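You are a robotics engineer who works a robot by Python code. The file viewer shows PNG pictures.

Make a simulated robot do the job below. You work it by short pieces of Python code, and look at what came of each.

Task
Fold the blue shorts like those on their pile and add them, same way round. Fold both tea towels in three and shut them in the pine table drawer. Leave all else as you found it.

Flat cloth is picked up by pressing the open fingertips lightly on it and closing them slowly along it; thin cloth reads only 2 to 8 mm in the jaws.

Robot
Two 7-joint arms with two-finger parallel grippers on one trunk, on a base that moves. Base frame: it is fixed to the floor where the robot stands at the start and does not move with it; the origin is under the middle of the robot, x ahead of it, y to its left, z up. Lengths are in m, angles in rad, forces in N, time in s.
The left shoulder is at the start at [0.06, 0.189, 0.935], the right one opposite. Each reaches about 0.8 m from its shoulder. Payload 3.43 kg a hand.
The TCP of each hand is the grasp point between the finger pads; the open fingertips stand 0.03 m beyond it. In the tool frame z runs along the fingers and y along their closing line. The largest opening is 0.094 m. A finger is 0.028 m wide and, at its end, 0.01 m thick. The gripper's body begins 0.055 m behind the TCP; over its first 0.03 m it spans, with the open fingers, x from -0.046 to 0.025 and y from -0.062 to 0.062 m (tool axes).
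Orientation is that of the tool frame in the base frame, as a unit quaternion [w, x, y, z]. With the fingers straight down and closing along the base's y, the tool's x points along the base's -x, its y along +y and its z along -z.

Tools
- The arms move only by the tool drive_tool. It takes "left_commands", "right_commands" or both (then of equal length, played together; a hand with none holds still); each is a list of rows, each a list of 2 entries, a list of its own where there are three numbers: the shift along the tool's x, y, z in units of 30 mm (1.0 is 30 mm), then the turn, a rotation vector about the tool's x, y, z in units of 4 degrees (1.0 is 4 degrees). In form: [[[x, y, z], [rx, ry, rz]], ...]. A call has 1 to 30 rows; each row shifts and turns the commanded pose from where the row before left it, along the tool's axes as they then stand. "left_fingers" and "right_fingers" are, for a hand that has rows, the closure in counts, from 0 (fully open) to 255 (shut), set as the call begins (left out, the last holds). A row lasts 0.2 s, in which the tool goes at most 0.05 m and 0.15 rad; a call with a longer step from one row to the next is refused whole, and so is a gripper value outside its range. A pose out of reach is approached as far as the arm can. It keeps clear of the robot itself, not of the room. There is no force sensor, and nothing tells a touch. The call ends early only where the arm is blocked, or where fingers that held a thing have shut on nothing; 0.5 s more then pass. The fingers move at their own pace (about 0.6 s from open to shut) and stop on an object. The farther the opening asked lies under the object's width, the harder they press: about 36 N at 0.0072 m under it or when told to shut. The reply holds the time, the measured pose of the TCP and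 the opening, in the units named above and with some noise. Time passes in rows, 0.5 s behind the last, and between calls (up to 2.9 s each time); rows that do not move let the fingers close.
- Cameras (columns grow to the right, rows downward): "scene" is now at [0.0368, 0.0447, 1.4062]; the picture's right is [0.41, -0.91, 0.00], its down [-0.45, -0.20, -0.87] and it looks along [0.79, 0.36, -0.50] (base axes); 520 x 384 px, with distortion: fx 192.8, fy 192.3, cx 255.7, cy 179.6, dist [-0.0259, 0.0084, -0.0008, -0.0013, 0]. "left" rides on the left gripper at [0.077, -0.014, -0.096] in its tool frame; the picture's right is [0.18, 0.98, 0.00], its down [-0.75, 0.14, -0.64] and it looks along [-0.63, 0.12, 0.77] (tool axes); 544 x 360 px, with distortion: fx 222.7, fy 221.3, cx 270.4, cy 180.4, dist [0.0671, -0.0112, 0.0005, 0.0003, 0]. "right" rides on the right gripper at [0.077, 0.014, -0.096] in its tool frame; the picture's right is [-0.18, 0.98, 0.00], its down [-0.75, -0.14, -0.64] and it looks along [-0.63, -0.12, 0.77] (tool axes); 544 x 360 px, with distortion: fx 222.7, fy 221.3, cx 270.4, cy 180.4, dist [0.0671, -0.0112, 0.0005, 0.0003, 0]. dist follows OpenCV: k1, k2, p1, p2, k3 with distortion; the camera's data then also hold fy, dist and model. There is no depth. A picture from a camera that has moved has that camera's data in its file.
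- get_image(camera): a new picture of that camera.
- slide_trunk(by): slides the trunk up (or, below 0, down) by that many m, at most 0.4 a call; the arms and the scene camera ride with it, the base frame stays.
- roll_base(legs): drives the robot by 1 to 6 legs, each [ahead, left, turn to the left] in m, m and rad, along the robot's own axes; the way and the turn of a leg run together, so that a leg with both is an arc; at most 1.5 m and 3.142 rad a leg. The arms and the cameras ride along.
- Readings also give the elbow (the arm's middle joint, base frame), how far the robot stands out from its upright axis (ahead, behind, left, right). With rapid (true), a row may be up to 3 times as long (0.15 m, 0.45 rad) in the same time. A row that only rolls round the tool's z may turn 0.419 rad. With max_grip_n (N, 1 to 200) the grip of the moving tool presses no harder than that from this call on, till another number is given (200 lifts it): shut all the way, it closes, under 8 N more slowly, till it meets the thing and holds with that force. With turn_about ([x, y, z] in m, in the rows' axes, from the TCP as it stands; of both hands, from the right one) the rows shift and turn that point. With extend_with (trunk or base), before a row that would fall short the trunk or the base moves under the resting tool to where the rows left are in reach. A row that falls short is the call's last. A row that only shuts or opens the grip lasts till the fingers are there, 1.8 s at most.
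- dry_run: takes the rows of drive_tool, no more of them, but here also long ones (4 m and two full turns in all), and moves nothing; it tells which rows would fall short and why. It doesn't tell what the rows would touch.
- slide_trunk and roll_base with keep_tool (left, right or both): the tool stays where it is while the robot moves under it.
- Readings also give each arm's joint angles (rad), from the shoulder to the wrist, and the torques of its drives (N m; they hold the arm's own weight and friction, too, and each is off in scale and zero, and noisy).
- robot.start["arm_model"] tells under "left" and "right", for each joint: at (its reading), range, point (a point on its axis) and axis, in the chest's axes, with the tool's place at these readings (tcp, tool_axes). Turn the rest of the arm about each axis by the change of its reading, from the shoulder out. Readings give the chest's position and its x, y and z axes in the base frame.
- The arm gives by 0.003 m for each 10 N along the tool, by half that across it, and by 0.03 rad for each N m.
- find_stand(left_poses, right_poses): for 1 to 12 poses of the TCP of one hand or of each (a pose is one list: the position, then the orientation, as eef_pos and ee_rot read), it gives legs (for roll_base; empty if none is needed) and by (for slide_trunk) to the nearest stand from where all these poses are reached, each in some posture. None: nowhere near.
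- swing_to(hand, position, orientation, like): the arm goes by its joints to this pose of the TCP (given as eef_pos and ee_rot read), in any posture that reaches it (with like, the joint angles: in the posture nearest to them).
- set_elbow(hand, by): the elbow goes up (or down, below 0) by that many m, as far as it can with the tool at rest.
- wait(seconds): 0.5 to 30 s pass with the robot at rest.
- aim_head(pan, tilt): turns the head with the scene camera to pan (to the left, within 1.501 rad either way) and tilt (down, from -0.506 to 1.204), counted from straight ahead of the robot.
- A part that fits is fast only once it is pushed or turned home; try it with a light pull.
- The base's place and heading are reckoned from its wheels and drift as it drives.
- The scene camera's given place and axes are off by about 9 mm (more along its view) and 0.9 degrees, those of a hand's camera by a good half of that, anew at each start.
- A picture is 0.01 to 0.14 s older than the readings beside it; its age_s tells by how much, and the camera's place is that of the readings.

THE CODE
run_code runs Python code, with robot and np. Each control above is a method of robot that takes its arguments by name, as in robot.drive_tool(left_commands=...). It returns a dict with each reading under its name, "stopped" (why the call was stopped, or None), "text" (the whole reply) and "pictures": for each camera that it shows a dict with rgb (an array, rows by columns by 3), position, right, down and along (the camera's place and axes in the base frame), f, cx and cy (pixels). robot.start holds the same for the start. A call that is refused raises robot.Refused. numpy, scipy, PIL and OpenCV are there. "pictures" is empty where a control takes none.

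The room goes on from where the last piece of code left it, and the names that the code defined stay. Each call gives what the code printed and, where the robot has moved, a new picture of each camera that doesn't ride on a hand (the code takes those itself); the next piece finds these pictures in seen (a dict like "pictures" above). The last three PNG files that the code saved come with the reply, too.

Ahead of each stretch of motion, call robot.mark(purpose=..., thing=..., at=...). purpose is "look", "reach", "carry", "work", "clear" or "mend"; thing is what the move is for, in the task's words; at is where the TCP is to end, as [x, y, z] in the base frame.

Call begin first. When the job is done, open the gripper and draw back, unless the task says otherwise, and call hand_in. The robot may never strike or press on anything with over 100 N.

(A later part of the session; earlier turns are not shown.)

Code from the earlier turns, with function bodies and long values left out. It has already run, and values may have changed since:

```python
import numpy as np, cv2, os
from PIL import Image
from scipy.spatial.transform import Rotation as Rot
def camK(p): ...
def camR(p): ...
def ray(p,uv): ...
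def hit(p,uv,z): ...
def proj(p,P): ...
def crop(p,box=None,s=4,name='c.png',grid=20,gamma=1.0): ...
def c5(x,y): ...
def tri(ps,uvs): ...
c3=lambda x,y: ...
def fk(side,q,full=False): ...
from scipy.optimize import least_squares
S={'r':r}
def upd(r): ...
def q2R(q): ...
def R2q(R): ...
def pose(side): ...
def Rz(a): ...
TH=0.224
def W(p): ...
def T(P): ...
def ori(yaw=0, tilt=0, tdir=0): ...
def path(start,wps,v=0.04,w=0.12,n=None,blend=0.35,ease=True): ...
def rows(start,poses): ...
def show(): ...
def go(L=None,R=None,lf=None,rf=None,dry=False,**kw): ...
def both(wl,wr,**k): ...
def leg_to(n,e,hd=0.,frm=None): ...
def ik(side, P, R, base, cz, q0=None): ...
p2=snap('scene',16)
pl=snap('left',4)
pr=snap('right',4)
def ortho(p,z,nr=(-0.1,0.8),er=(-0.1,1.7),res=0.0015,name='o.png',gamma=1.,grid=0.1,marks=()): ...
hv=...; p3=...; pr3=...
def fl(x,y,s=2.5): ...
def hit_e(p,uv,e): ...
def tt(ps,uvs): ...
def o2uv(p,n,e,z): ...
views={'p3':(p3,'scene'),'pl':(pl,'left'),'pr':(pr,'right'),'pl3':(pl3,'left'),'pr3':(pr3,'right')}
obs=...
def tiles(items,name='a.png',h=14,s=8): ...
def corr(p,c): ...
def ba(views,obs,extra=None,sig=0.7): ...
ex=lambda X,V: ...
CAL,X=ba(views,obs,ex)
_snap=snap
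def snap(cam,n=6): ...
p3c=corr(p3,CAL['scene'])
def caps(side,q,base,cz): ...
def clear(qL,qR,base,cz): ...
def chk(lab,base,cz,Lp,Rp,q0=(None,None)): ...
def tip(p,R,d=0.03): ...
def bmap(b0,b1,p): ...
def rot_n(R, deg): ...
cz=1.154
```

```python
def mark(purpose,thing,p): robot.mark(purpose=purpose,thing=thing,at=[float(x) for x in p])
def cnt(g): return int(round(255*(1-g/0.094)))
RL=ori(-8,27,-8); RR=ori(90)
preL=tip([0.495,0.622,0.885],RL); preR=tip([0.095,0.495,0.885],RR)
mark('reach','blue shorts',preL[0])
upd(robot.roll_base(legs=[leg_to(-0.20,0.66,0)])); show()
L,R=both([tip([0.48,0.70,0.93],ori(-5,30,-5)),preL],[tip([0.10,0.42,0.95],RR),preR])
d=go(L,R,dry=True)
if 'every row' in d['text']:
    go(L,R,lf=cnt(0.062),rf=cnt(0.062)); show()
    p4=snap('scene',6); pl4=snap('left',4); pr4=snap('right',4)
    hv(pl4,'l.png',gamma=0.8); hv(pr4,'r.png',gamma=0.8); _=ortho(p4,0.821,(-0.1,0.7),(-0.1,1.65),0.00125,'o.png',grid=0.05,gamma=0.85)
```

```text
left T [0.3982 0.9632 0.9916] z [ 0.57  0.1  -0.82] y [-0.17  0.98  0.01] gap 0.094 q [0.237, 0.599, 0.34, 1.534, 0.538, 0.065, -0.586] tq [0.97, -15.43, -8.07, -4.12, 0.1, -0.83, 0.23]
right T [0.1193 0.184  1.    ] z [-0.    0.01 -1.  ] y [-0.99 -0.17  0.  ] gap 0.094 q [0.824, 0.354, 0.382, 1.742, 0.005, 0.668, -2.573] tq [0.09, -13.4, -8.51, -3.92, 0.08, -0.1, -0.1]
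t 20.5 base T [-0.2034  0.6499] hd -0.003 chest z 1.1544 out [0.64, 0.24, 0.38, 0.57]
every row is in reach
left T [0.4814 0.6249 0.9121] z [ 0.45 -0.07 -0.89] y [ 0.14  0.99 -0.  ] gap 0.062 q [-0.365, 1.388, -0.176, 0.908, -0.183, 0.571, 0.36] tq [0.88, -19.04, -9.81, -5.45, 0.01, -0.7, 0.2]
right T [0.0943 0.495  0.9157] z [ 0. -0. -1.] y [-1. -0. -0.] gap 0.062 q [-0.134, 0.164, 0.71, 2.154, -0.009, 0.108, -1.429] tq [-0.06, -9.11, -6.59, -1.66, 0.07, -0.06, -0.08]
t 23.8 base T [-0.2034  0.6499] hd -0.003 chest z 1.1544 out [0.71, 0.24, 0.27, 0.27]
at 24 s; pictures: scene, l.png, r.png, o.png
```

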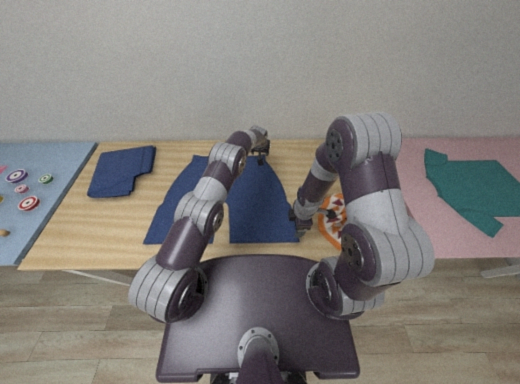

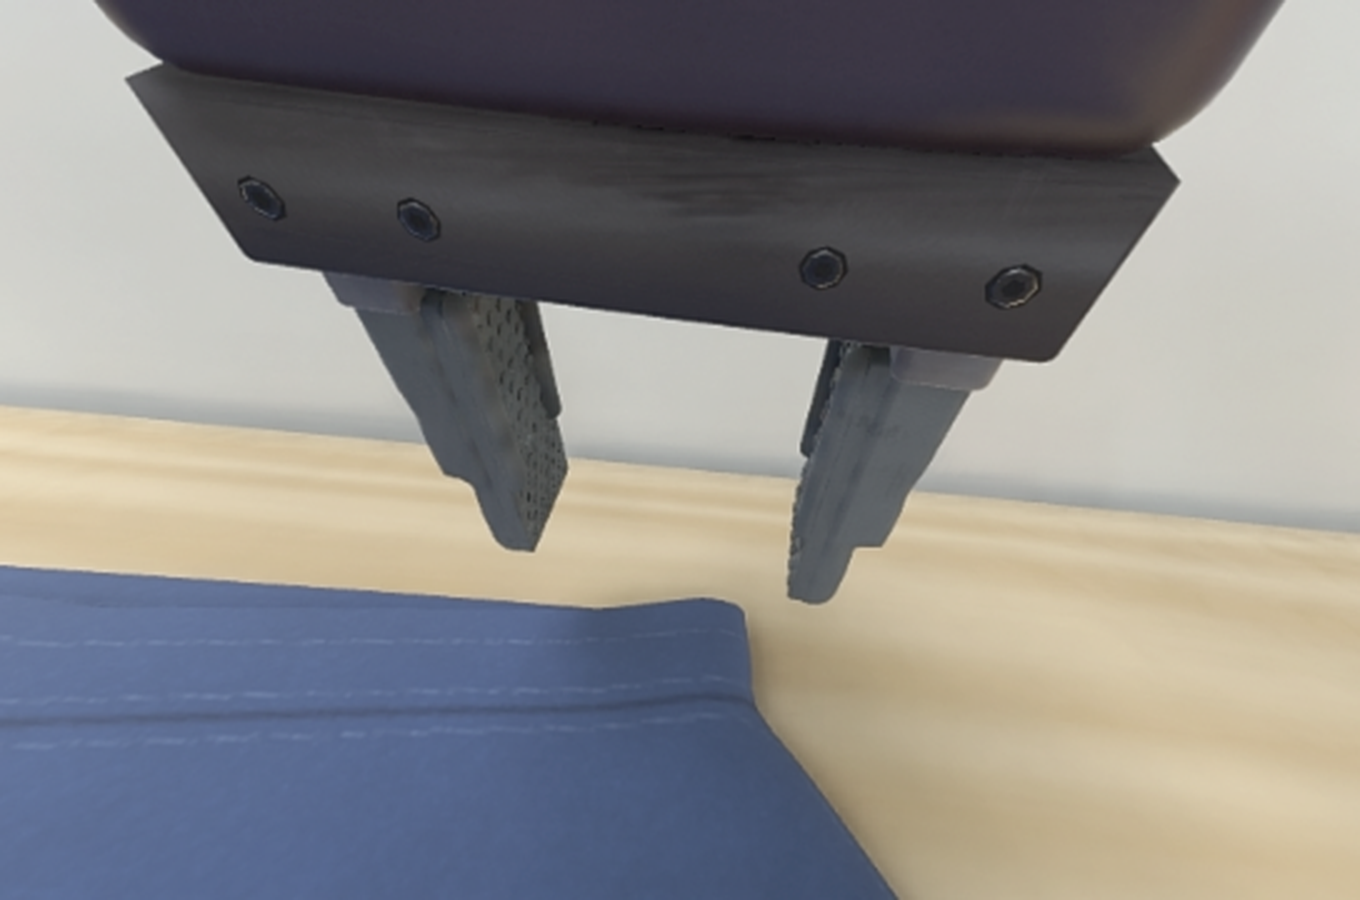

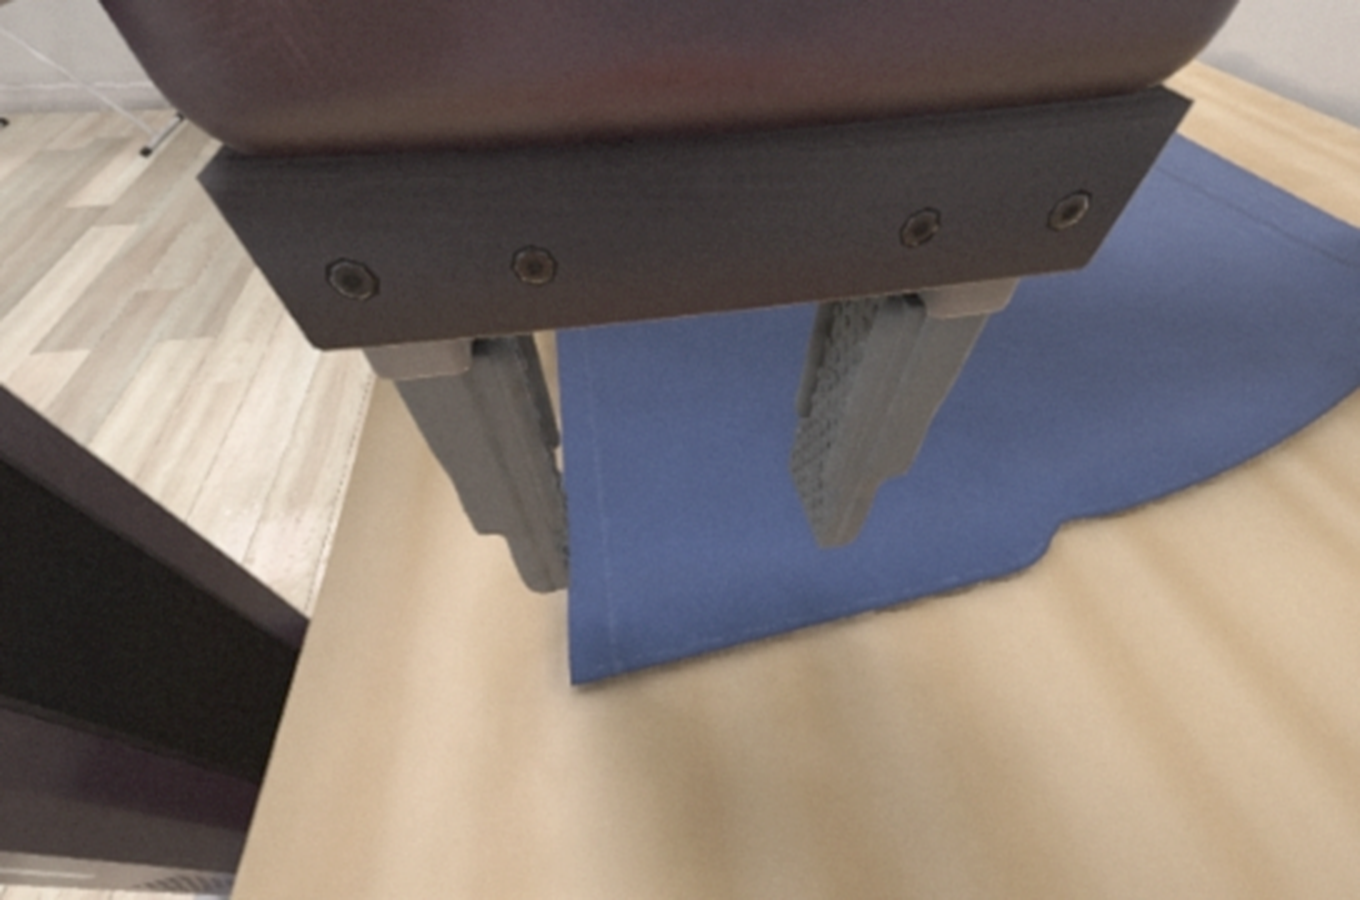

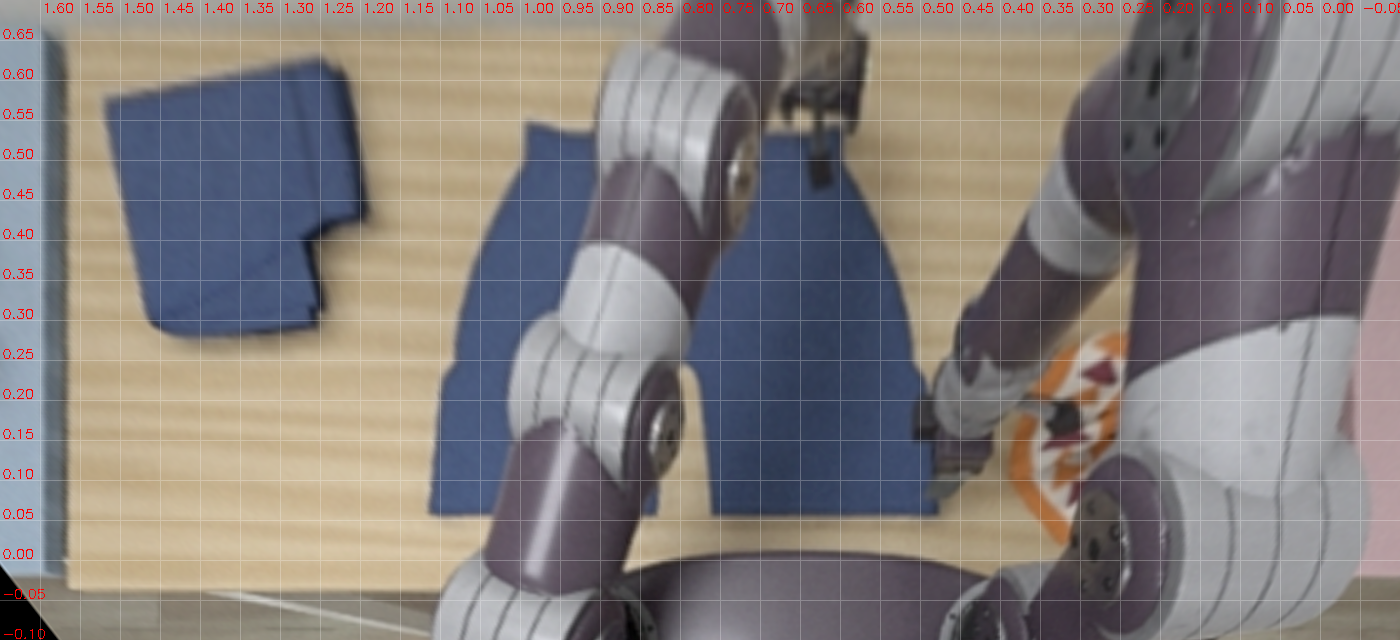

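```python
def tips(side,gap=None):
    P,R=pose(side); g=S['r'][side+'_finger_gap'] if gap is None else gap
    return np.array([P+R@[x,y*g/2,0.03] for y in (-1,1) for x in (-0.014,0.014)])
for s,p in (('left',pl4),('right',pr4)):
    uv=proj(p,tips(s)); print(s,np.c_[(543-uv[:,0]+.5)*2.5,(359-uv[:,1]+.5)*2.5].round(0).tolist(),T(tips(s)).round(3).tolist())
print('hem',tt([corr(pr3,CAL['right']),pr4,p4],[obs['hemRo']['pr3'],fl(571,686),o2uv(p4,0.057,0.476,0.821)]),T(hit(pr4,[fl(571,686),fl(1030,565),fl(560,340)],0.821)))
for z in (0.825,0.835): print('waist',T(hit(pl4,[fl(742,608),fl(752,700),fl(600,608),fl(600,703),fl(0,567)],z)))
```

```text
left [[792.0, 511.0], [786.0, 608.0], [570.0, 477.0], [534.0, 564.0]] [[0.503, 0.59, 0.892], [0.478, 0.594, 0.879], [0.512, 0.652, 0.892], [0.487, 0.655, 0.879]]
right [[780.0, 472.0], [812.0, 559.0], [559.0, 504.0], [563.0, 599.0]] [[0.125, 0.509, 0.886], [0.125, 0.481, 0.886], [0.063, 0.509, 0.886], [0.063, 0.481, 0.886]]
hem (array([0.0558, 0.4784, 0.8278]), array([0.84, 2.94, 0.34])) [[0.0562 0.4823 0.821 ]
 [0.2273 0.4979 0.821 ]
 [0.0584 0.6609 0.821 ]]
waist [[0.5459 0.5918 0.825 ]
 [0.5022 0.5922 0.825 ]
 [0.5386 0.6453 0.825 ]
 [0.4961 0.6383 0.825 ]
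 [0.5376 0.8484 0.825 ]]
waist [[0.5331 0.5941 0.835 ]
 [0.4925 0.5945 0.835 ]
 [0.5263 0.6437 0.835 ]
 [0.4869 0.6373 0.835 ]
 [0.5254 0.832  0.835 ]]
at 24 s; pictures: none, as the robot has not moved
```

```python
def brief(sides=('left','right')):
    for s in sides:
        P,R=pose(s); print(s,'tcp',T(P),'lowest tip z %.4f'%tips(s)[:,2].min(),'gap',S['r'][s+'_finger_gap'],'tq',S['r'][s+'_joint torques'])
def shift(dl=None,dr=None,n=1,lf=None,rf=None,**kw):
    a={}
    for s,d,f in (('left',dl,lf),('right',dr,rf)):
        if d is not None:
            P,R=pose(s); v=R.T@(Rz(TH)@np.array(d,float))/n/0.03
            a[s+'_commands']=[[[float(x) for x in v],[0,0,0]]]*n
            if f is not None: a[s+'_fingers']=int(f)
    return upd(robot.drive_tool(**a,**kw))
gL=tip([0.520,0.619,0.831],RL); gR=tip([0.096,0.498,0.825],RR)
mark('reach','blue shorts',gL[0])
L,R=both([gL],[gR],v=0.02); go(L,R); brief()
shift([0,0,-0.004],[0,0,-0.004]); brief()
```

```text
left tcp [0.5014 0.6228 0.8689] lowest tip z 0.8358 gap 0.062 tq [0.88, -20.27, -10.07, -5.49, -0.14, -0.78, 0.28]
right tcp [0.0958 0.4981 0.8623] lowest tip z 0.8322 gap 0.062 tq [0.23, -9.41, -6.66, -0.74, 0.02, -0.01, -0.08]
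left tcp [0.5008 0.6223 0.8643] lowest tip z 0.8312 gap 0.062 tq [0.83, -19.93, -10.13, -5.44, -0.06, -0.68, 0.27]
right tcp [0.0956 0.4977 0.8586] lowest tip z 0.8285 gap 0.062 tq [0.18, -10.06, -6.36, -1.15, 0.05, -0.17, -0.05]
at 26 s; pictures: scene
```

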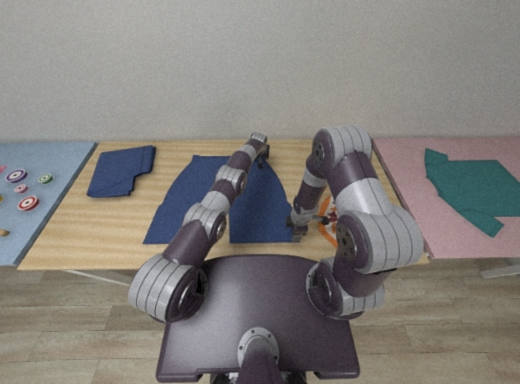

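```python
print(S['r']['text']); print(S['r'].keys())
L,R=both([gL],[gR],v=0.02); d=go(L,R,dry=True)
pl5=snap('left',3); pr5=snap('right',3); hv(pl5,'l.png',gamma=0.8); hv(pr5,'r.png',gamma=0.8)
```

```text
time: 25.9
left_eef_pos: [1.1851, 1.091, 0.8643]
left_ee_rot: [0.235, -0.041, 0.971, 0.009]
left_finger_gap: 0.062
left_joint angles: [-0.358, 1.752, -0.279, 0.438, -0.141, 0.77, 0.298]
left_joint torques: [0.83, -19.93, -10.13, -5.44, -0.06, -0.68, 0.27]
left_elbow: [0.825, 1.1199, 1.106]
right_eef_pos: [0.8177, 0.8795, 0.8586]
right_ee_rot: [-0.001, 0.782, -0.623, 0.0]
right_finger_gap: 0.062
right_joint angles: [-0.143, 0.276, 0.899, 1.97, -0.014, -0.009, -1.415]
right_joint torques: [0.18, -10.06, -6.36, -1.15, 0.05, -0.17, -0.05]
right_elbow: [0.7839, 0.867, 1.3349]
left joints allow a turn about the tool's z of: [3.316, -2.618]
right joints allow a turn about the tool's z of: [6.283, -4.363]
trunk travel left (down, up): [-0.727, 0.263]
robot x, y, heading: [0.4923, 0.9615, 0.221]
stands out: [0.73, 0.24, 0.27, 0.27]
chest position: [0.4964, 0.9654, 1.1531]
chest axes: [[0.9754, 0.2206, -0.0021], [-0.2206, 0.9754, 0.0005], [0.0022, -0.0001, 1.0]]
head pan, tilt: [0.0, 0.949]
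dict_keys(['stopped', 'text', 'time', 'left_eef_pos', 'left_ee_rot', 'left_finger_gap', 'left_joint angles', 'left_joint torques', 'left_elbow', 'right_eef_pos', 'right_ee_rot', 'right_finger_gap', 'right_joint angles', 'right_joint torques', 'right_elbow', "left joints allow a turn about the tool's z of", "right joints allow a turn about the tool's z of", 'trunk travel left (down, up)', 'robot x, y, heading', 'stands out', 'chest position', 'chest axes', 'head pan, tilt', 'pictures'])
left hand would fall short: row 1, 3 (row 1: the arm is stretched; short by 0.004 m and 0.0 rad; the last pose is in reach with the trunk moved by -0.05 m; with extend_with the robot looks for a place from which the rows are in reach)
at 26 s; pictures: scene, l.png, r.png
```

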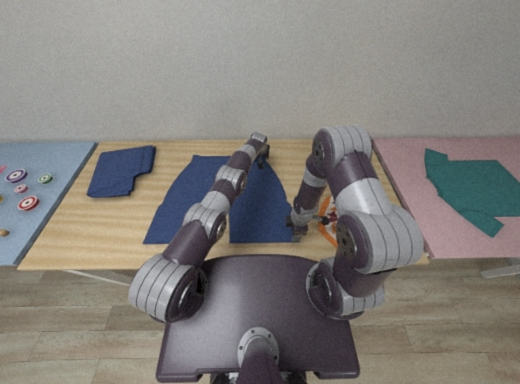

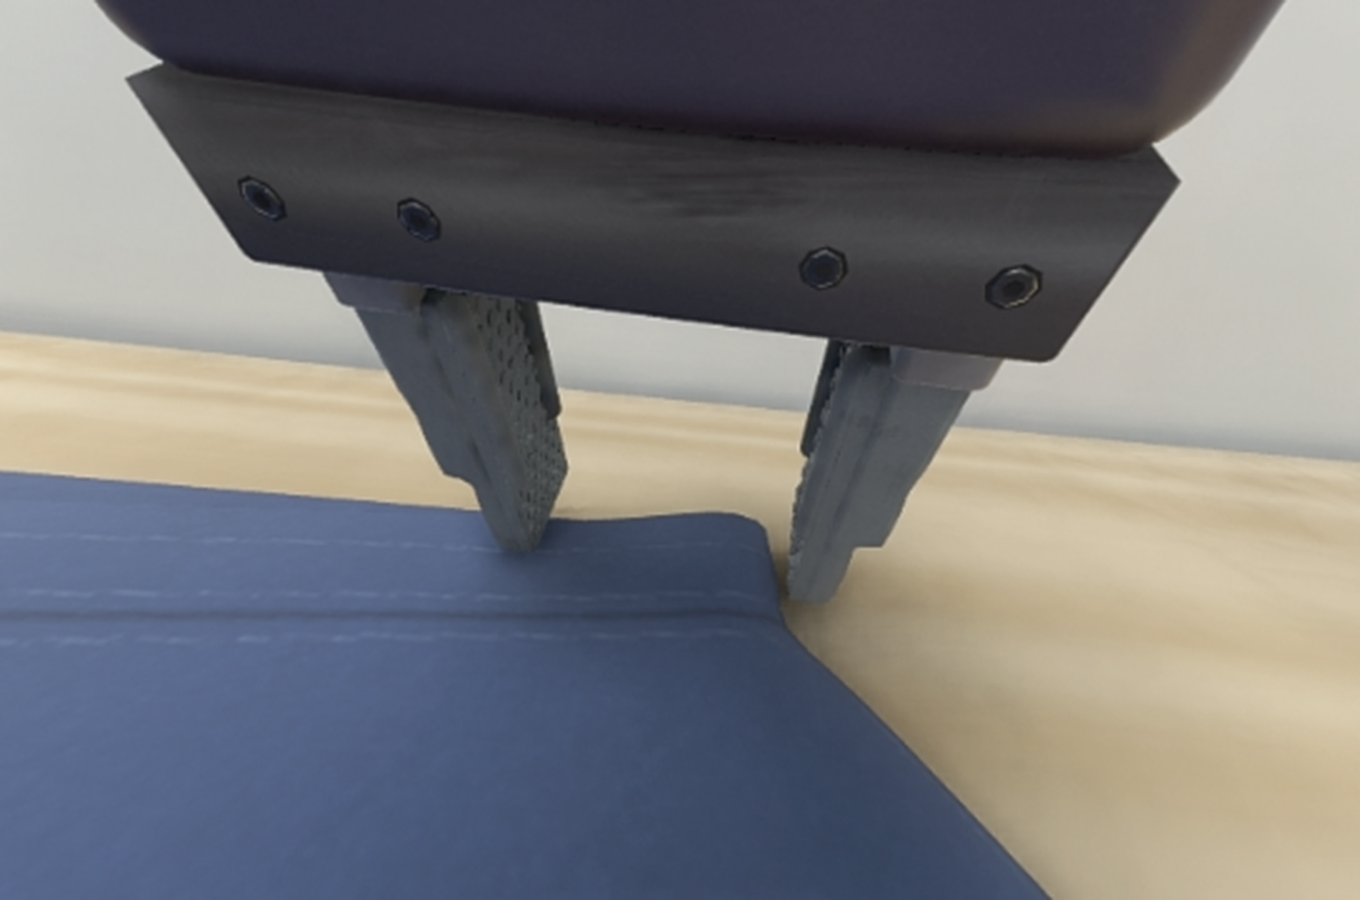

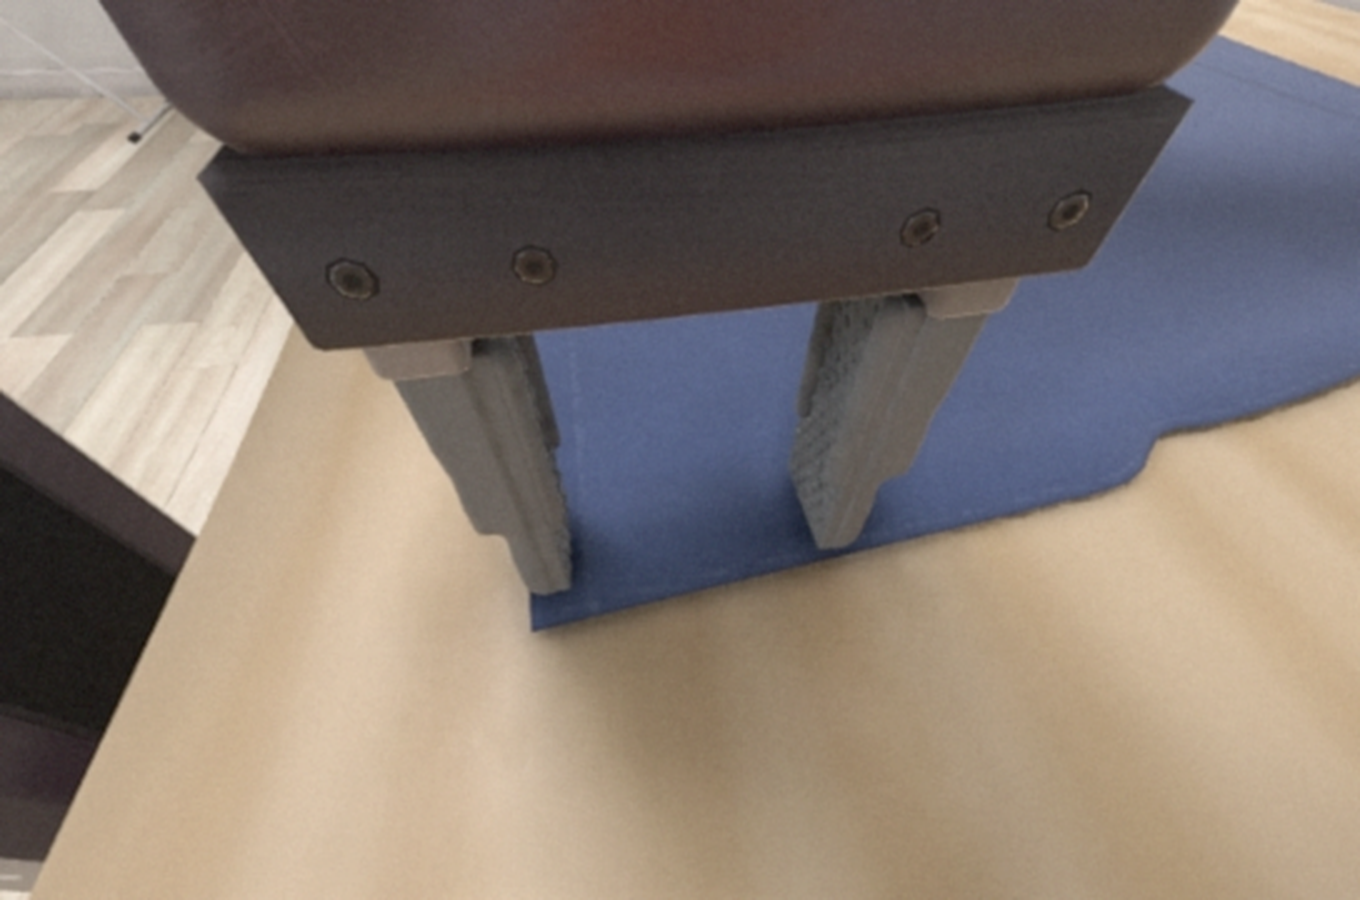

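```python
KNOWN=('time','left_','right_','left joints','right joints','trunk travel','robot x','stands out','chest ','head pan')
def upd(r):
    if 'left_eef_pos' in r: S['r']=r
    if r.get('stopped'): print('STOPPED:',r['stopped'])
    for l in r['text'].split('\n'):
        if not l.startswith(KNOWN): print('>>',l)
    return r
RL=ori(-8,31.5,-8)
gL=tip([0.519,0.619,0.830],RL); gR=tip([0.097,0.499,0.8225],RR)
L,R=both([gL],[gR],v=0.02); d=go(L,R,dry=True)
if 'every row' in d['text']:
    go(L,R); brief()
    shift([0,0,-0.003],[0,0,-0.003]); brief()
```

```text
every row is in reach
left tcp [0.5033 0.6221 0.8613] lowest tip z 0.8282 gap 0.062 tq [0.74, -13.85, -6.33, -3.42, 0.14, -0.62, 0.36]
right tcp [0.0963 0.499  0.8534] lowest tip z 0.8233 gap 0.062 tq [0.32, -8.73, -6.3, -0.8, 0.1, 0.02, -0.13]
left tcp [0.503  0.622  0.8611] lowest tip z 0.8279 gap 0.062 tq [0.55, -11.58, -4.31, -1.77, 0.37, -0.28, 0.48]
right tcp [0.0962 0.4992 0.8532] lowest tip z 0.8230 gap 0.062 tq [0.22, -7.07, -4.92, -1.05, 0.09, -0.06, -0.1]
at 27 s; pictures: scene
```

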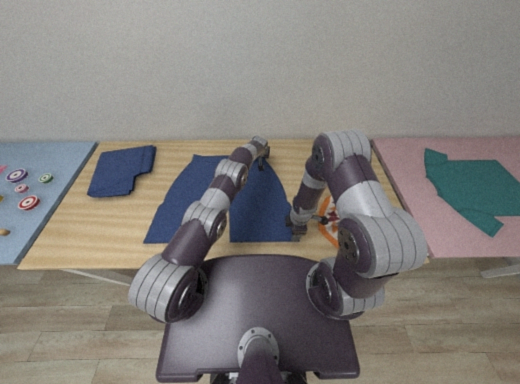

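```python
CMD={'left':(gL[0]-[0,0,0.003],gL[1]),'right':(gR[0]-[0,0,0.003],gR[1])}
def sync(*sides):
    for s in (sides or ('left','right')): CMD[s]=pose(s)
def go(L=None,R=None,lf=None,rf=None,dry=False,**kw):
    n=max(len(L or []),len(R or [])); a={}; end={}
    for s,ps,f in (('left',L,lf),('right',R,rf)):
        if ps:
            ps=list(ps)+[ps[-1]]*(n-len(ps)); a[s+'_commands']=rows(CMD[s],ps); end[s]=ps[-1]
            if f is not None and not dry: a[s+'_fingers']=int(f)
    if dry:
        if n>30:
            idx=np.unique(np.linspace(0,n-1,30).round().astype(int))
            a={s+'_commands':rows(CMD[s],[(list(ps)+[ps[-1]]*n)[i] for i in idx]) for s,ps in (('left',L),('right',R)) if ps}
        r=robot.dry_run(**a); ok='fall short' not in r['text'] and 'every row' in r['text']
        if not ok: print('DRY:',r['text'])
        return ok
    for i in range(0,n,30):
        b={k:(v[i:i+30] if k.endswith('commands') else v) for k,v in a.items()}
        r=upd(robot.drive_tool(**b,**kw))
        if r.get('stopped') or 'short' in r['text']: sync(*end); return False
    for s in end:
        CMD[s]=end[s]; e=pose(s)[0]-end[s][0]
        if np.linalg.norm(e)>0.003: print(s,'off aim by',(e@Rz(TH)).round(4))
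    return True
def both(wl,wr,**k):
    n=k.pop('n',None) or max(len(path(CMD['left'],wl,**k)),len(path(CMD['right'],wr,**k)))
    return path(CMD['left'],wl,n=n,**k),path(CMD['right'],wr,n=n,**k)
def one(side,w,**k): return path(CMD[side],w,**k)
def rel(side,d,R=None): return (CMD[side][0]+Rz(TH)@np.array(d,float),CMD[side][1] if R is None else R)
mark('work','blue shorts',CMD['left'][0])
fr=[0.0,0.1,0.3,0.5,0.7,0.9,1,1,1]
L=[rel('left',[0.0034*f,0.024*f,0.0035]) for f in fr]; R=[rel('right',[0.025*f,0.001*f,0.0012]) for f in fr]
if go(L,R,dry=True):
    t0=S['r']['time']; go(L,R,lf=255,rf=255,max_grip_n=7.5); brief(); print(S['r']['time']-t0)
    pl5=snap('left',3); pr5=snap('right',3); hv(pl5,'l.png',gamma=0.8); hv(pr5,'r.png',gamma=0.8)
```

```text
left off aim by [ 0.0005 -0.0007  0.0055]
left tcp [0.5073 0.6445 0.8616] lowest tip z 0.8287 gap 0.0124 tq [1.77, -14.36, -5.79, -2.75, 0.05, 0.01, 0.23]
right tcp [0.123  0.5008 0.8531] lowest tip z 0.8231 gap 0.0042 tq [0.36, -8.15, -5.24, -0.73, -0.35, -0.06, 0.24]
4.5
at 32 s; pictures: scene, l.png, r.png
```

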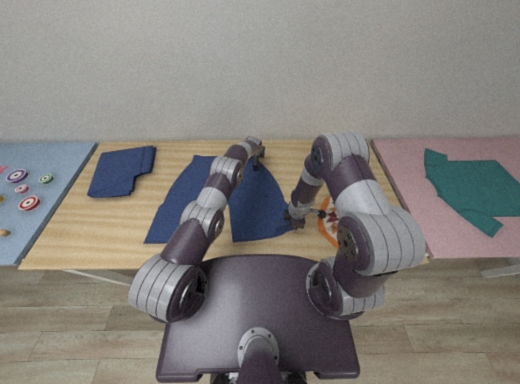

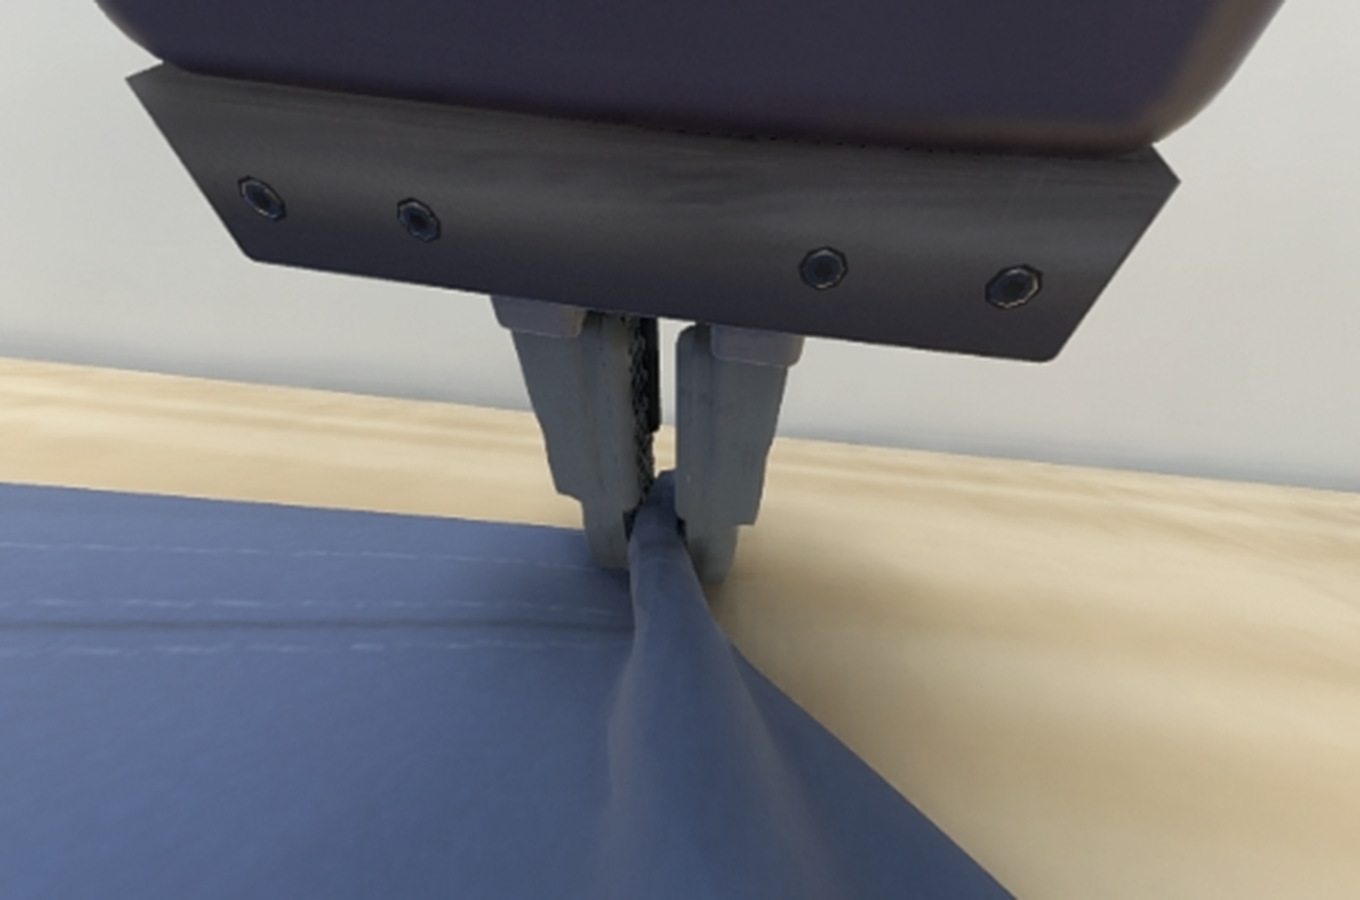

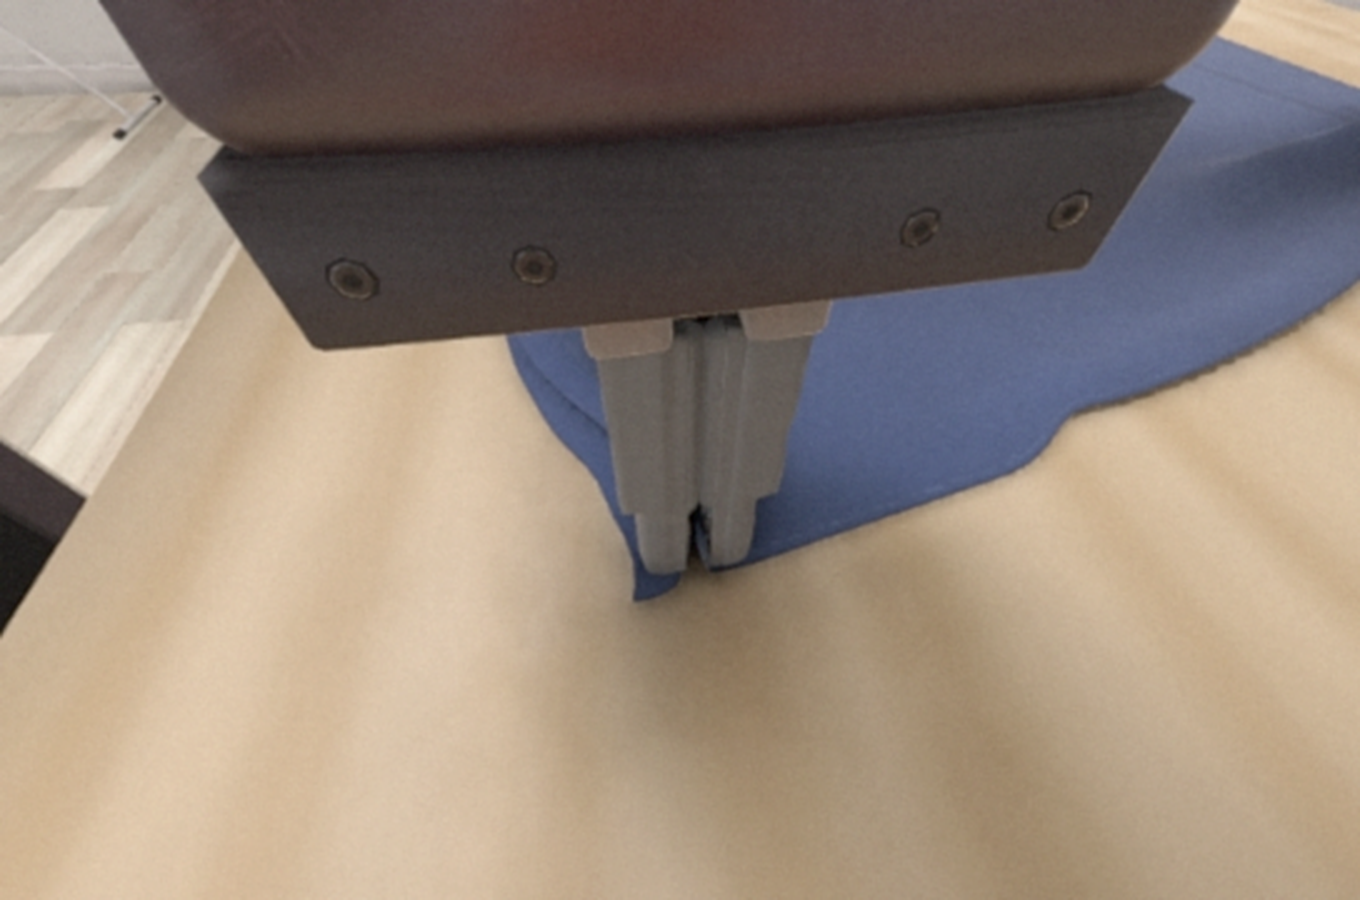

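```python
def tipof(side): P,R=CMD[side]; return T(P+0.03*R[:,2])
print(tipof('left'),tipof('right'))
RR2=ori(95,18,60)
wl=[tip([0.523,0.648,0.855],RL),tip([0.521,0.665,0.89],ori(-5,33,-8)),tip([0.519,0.69,0.918],ori(0,35,-8))]
wr=[tip([0.125,0.507,0.875],RR),tip([0.13,0.535,0.96],ori(92,8,60)),tip([0.138,0.58,1.025],ori(94,14,60)),tip([0.145,0.63,1.068],RR2)]
q=chk('up',(-0.203,0.65,0),1.154,wl[-1],wr[-1],(np.array(S['r']['left_joint angles']),np.array(S['r']['right_joint angles'])))
L,R=both(wl,wr,v=0.025); L=[CMD['left']]*2+L; R=[CMD['right']]*2+R
if go(L,R,dry=True):
    mark('work','blue shorts',wr[-1][0]); go(L,R,lf=255,rf=255,max_grip_n=25); show()
    p5=snap('scene',4); pl5=snap('left',2); pr5=snap('right',2); hv(pl5,'l.png',2,gamma=0.8); hv(pr5,'r.png',2,gamma=0.8); crop(p5,(100,100,400,280),4,'a.png',gamma=0.8)
```

```text
[0.5224 0.643  0.8305] [0.122  0.5    0.8207]
up L err 0.000 0.00 [-0.24  1.39 -0.42  1.23 -0.17  0.33  0.39] R err 0.000 0.00 [-0.4  -0.28  0.66  1.9   0.32  0.63 -1.49] clear (0.06, 0.136)
left T [0.5011 0.6931 0.9427] z [ 0.57 -0.08 -0.82] y [ 0.03  1.   -0.08] gap 0.0088 q [-0.248, 1.349, -0.367, 1.26, -0.23, 0.295, 0.449] tq [1.14, -18.9, -9.55, -5.51, -0.04, -0.82, 0.22]
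right T [0.1418 0.6224 1.0961] z [ 0.15  0.27 -0.95] y [-0.98 -0.06 -0.17] gap 0.0042 q [-0.394, -0.143, 0.426, 2.073, 0.356, 0.565, -1.545] tq [-0.15, -7.52, -7.6, -5.15, 0.2, -0.23, -0.12]
t 35.4 base T [-0.2033  0.6499] hd -0.003 chest z 1.1586 out [0.73, 0.24, 0.27, 0.28]
at 37 s; pictures: scene, l.png, r.png, a.png
```

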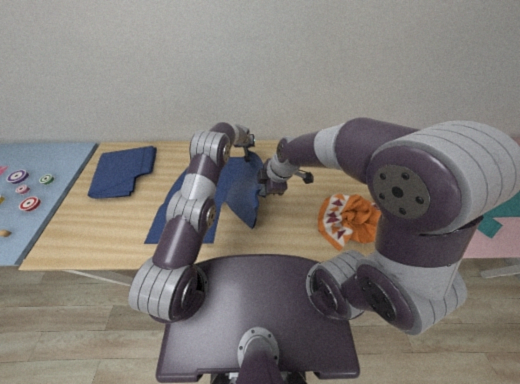

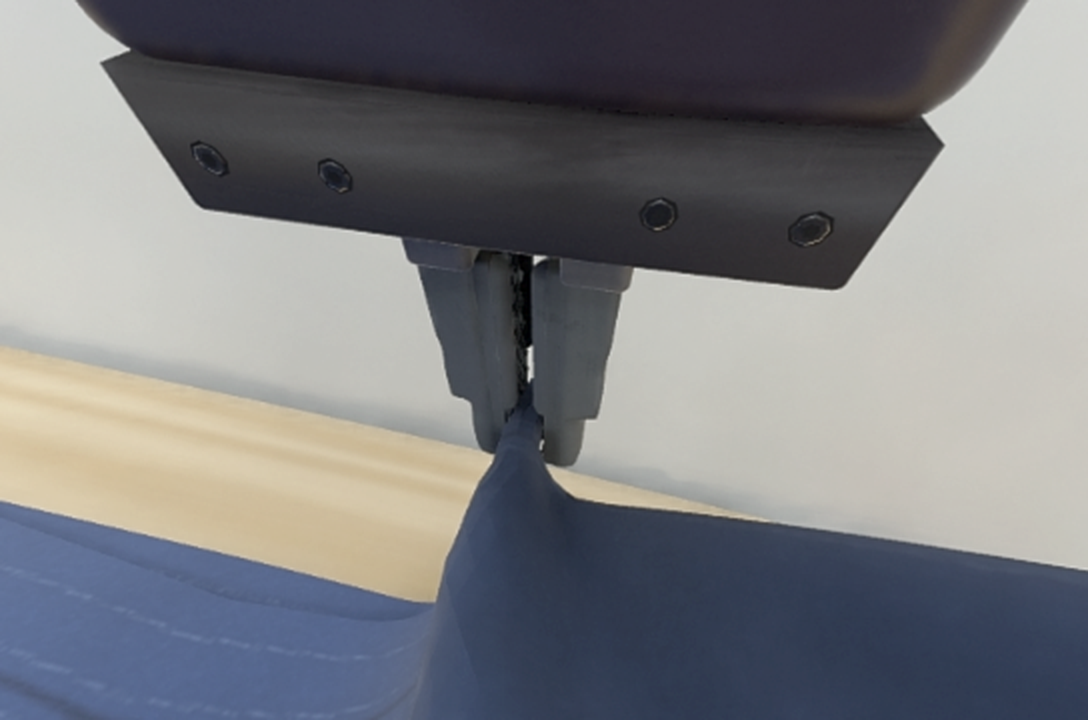

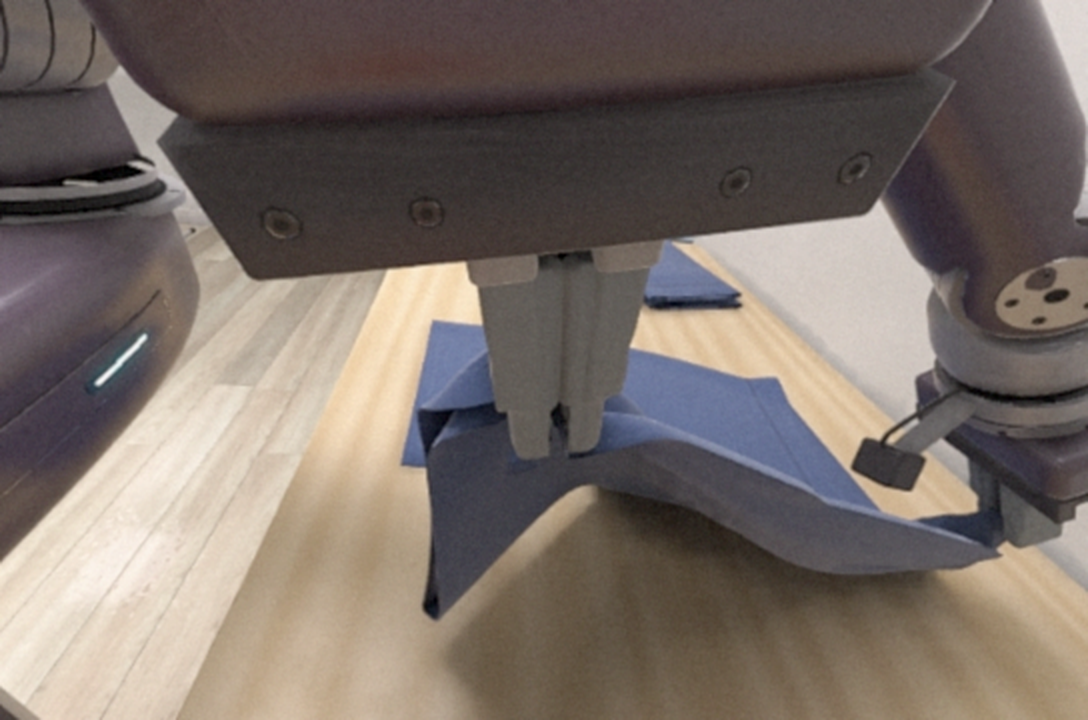

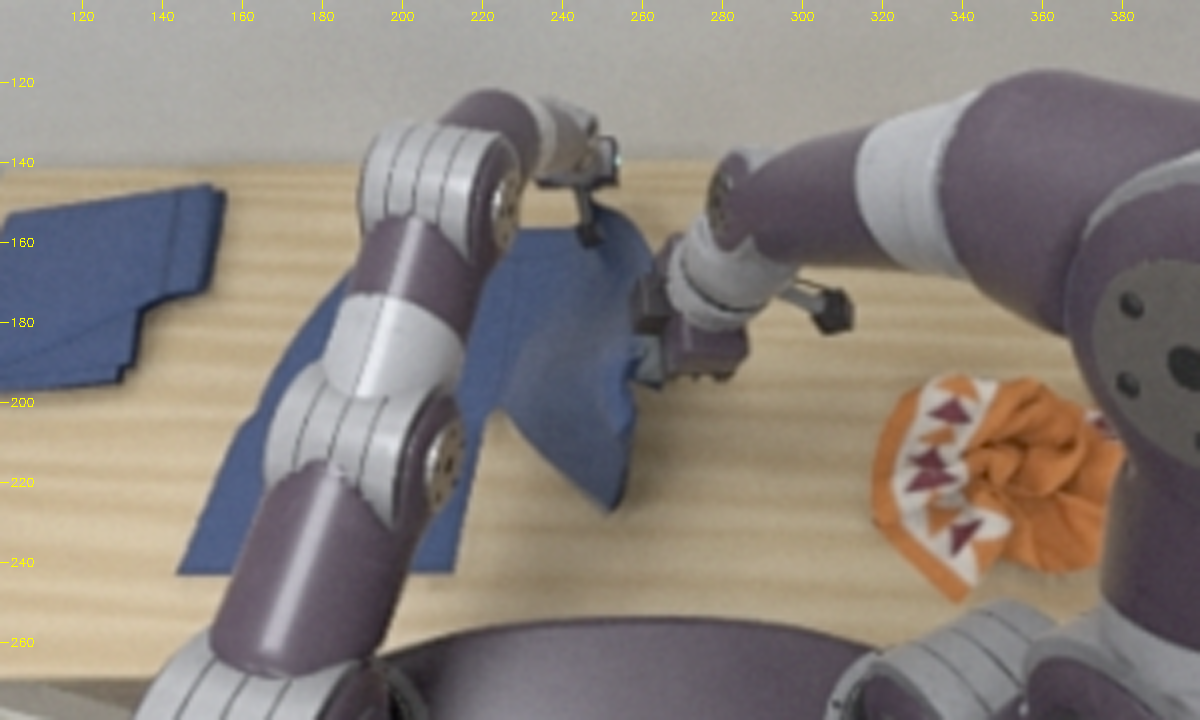

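```python
b=S['r']['robot x, y, heading']; bt=T([b[0],b[1],0]); b0=(bt[0],bt[1],np.degrees(b[2]-TH)); b1=(-0.172,1.135,-21.5)
print(bmap(b0,b1,tipof('left')),bmap(b0,b1,tipof('right')))
mark('work','blue shorts',W(bmap(b0,b1,T(pose('right')[0]))))
upd(robot.roll_base(legs=[leg_to(b1[0],b1[1],np.radians(b1[2]))])); sync(); show(); print(tipof('left'),tipof('right'))
def look(n=3,box=(120,110,420,280),s=2):
    global ps,pl,pr
    ps=snap('scene',n+1); pl=snap('left',n); pr=snap('right',n)
    g=lambda p:(255*(p['rgb'][::-1,::-1]/255.)**0.8).astype(np.uint8)
    Image.fromarray(np.vstack([g(pl),g(pr)])).resize((544*s,720*s),Image.LANCZOS).save('h.png')
    crop(ps,box,4,'a.png',gamma=0.8)
look()
```

```text
[0.5154 0.9096 0.918 ] [0.1452 0.9898 1.068 ]
left T [0.4979 0.9252 0.9431] z [ 0.51 -0.27 -0.82] y [ 0.38  0.92 -0.08] gap 0.009 q [-0.248, 1.351, -0.367, 1.255, -0.229, 0.298, 0.447] tq [0.93, -19.19, -9.54, -5.18, 0.08, -0.89, 0.2]
right T [0.1369 0.9873 1.0962] z [ 0.23  0.19 -0.95] y [-0.94  0.29 -0.17] gap 0.0042 q [-0.396, -0.143, 0.426, 2.073, 0.356, 0.565, -1.545] tq [-0.09, -7.39, -7.76, -5.08, 0.19, -0.19, -0.02]
t 40.5 base T [-0.1696  1.1357] hd -0.362 chest z 1.1586 out [0.73, 0.25, 0.27, 0.27]
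[0.5131 0.917  0.9186] [0.144  0.9932 1.0676]
at 41 s; pictures: scene, h.png, a.png
```

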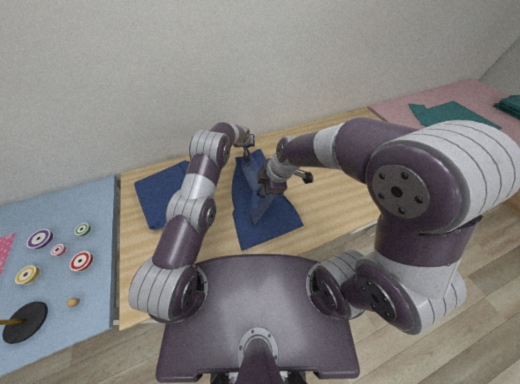

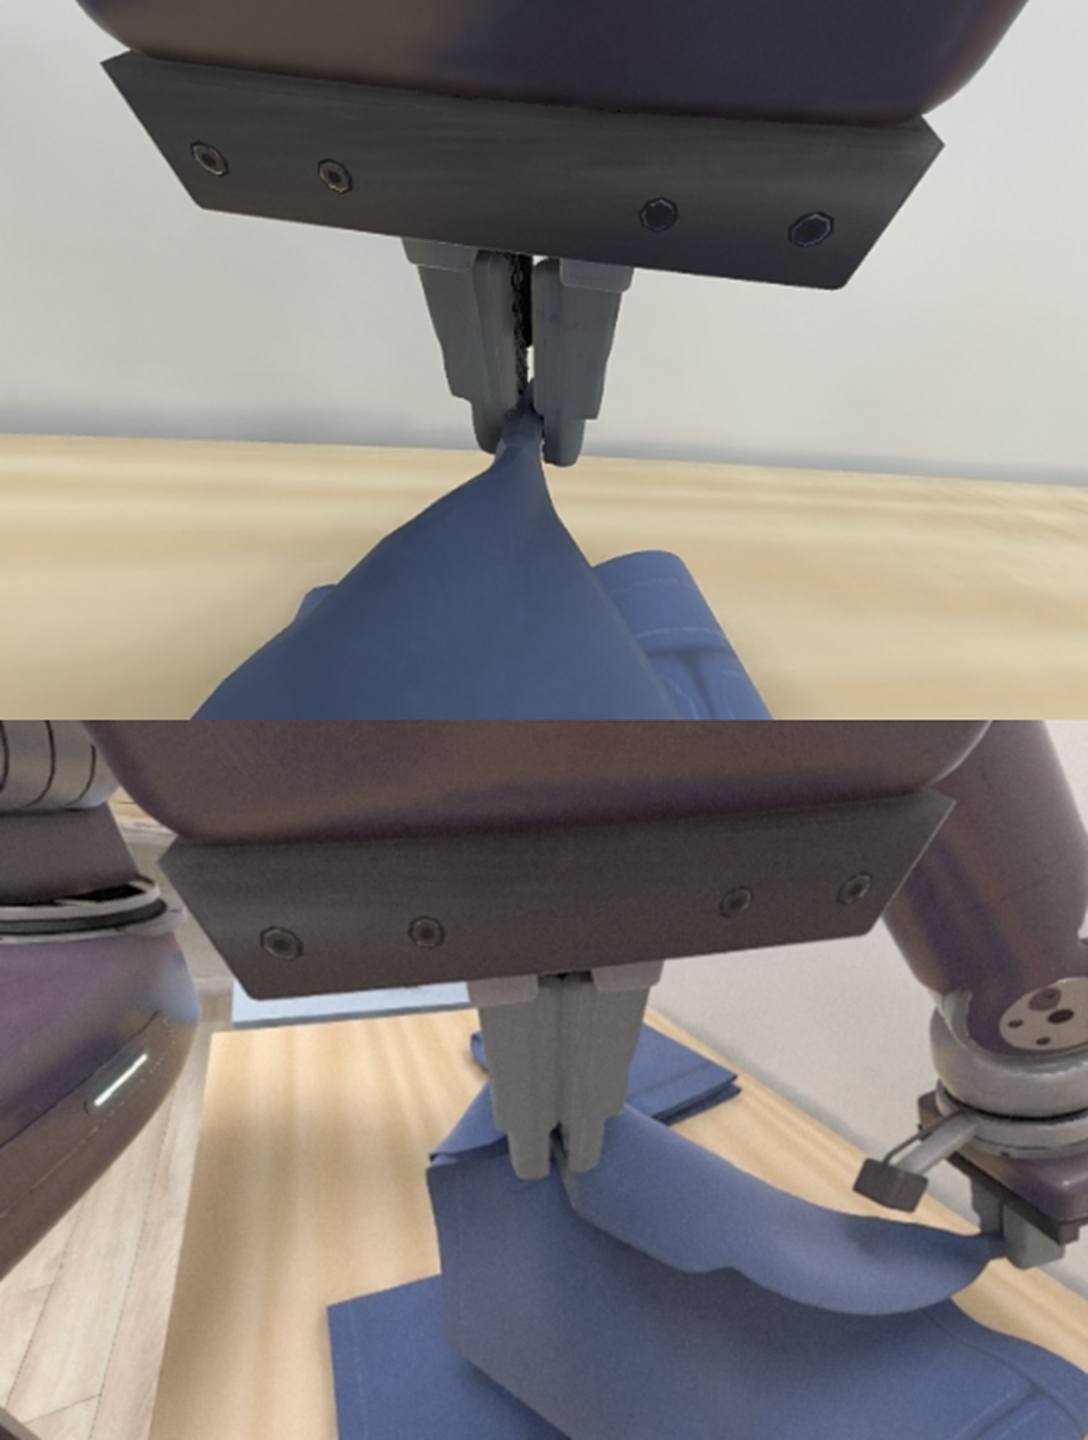

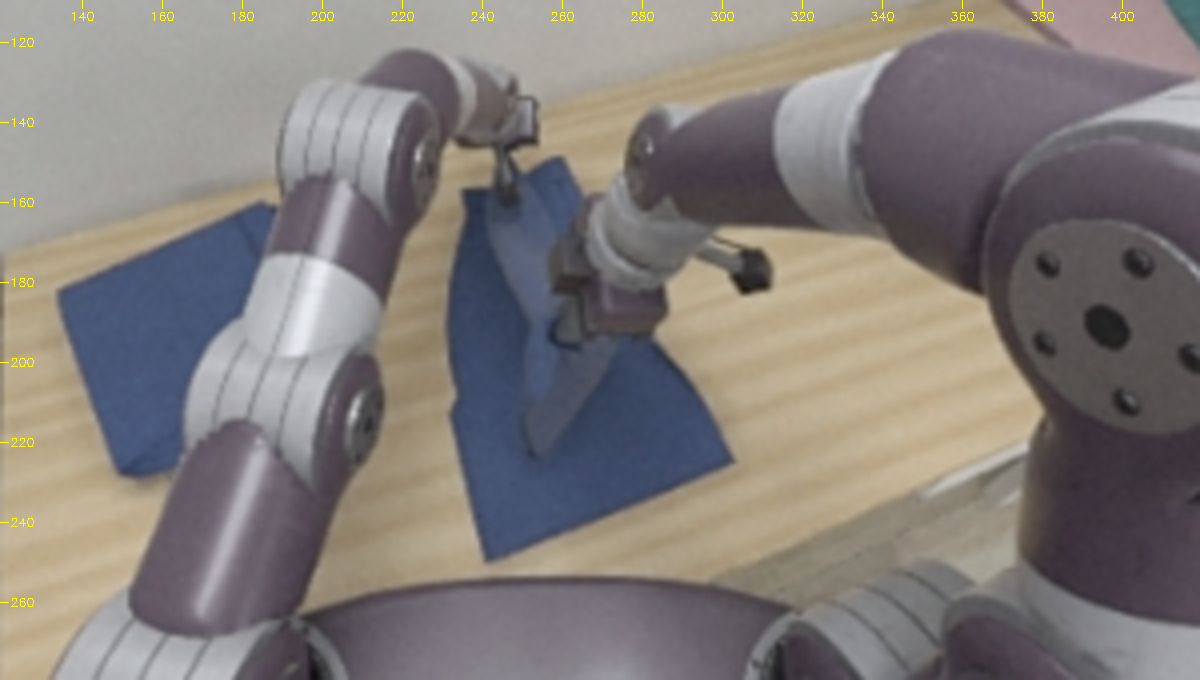

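```python
print('inner corner',tt([ps,pr],[[253.5,224],fl(462,635,2)]))
print('hemLo',tt([ps,pr],[[241.2,249.6],fl(328,586,2)]),T(hit(ps,[[241.2,249.6],[302.8,224.6],[235.2,156.3],[260,148]],0.823)))
_=ortho(ps,0.823,(-0.1,0.7),(0.6,1.6),0.001,'o.png',grid=0.05,gamma=0.7)
hv(pr,'r.png',gamma=0.7)
```

```text
inner corner (array([0.134 , 1.0307, 0.8573]), array([0.42, 1.61]))
hemLo (array([0.0626, 1.111 , 0.8311]), array([0.52, 1.8 ])) [[0.0631 1.1099 0.823 ]
 [0.0646 0.8305 0.823 ]
 [0.5488 0.9768 0.823 ]
 [0.5568 0.8268 0.823 ]]
at 41 s; pictures: o.png, r.png
```

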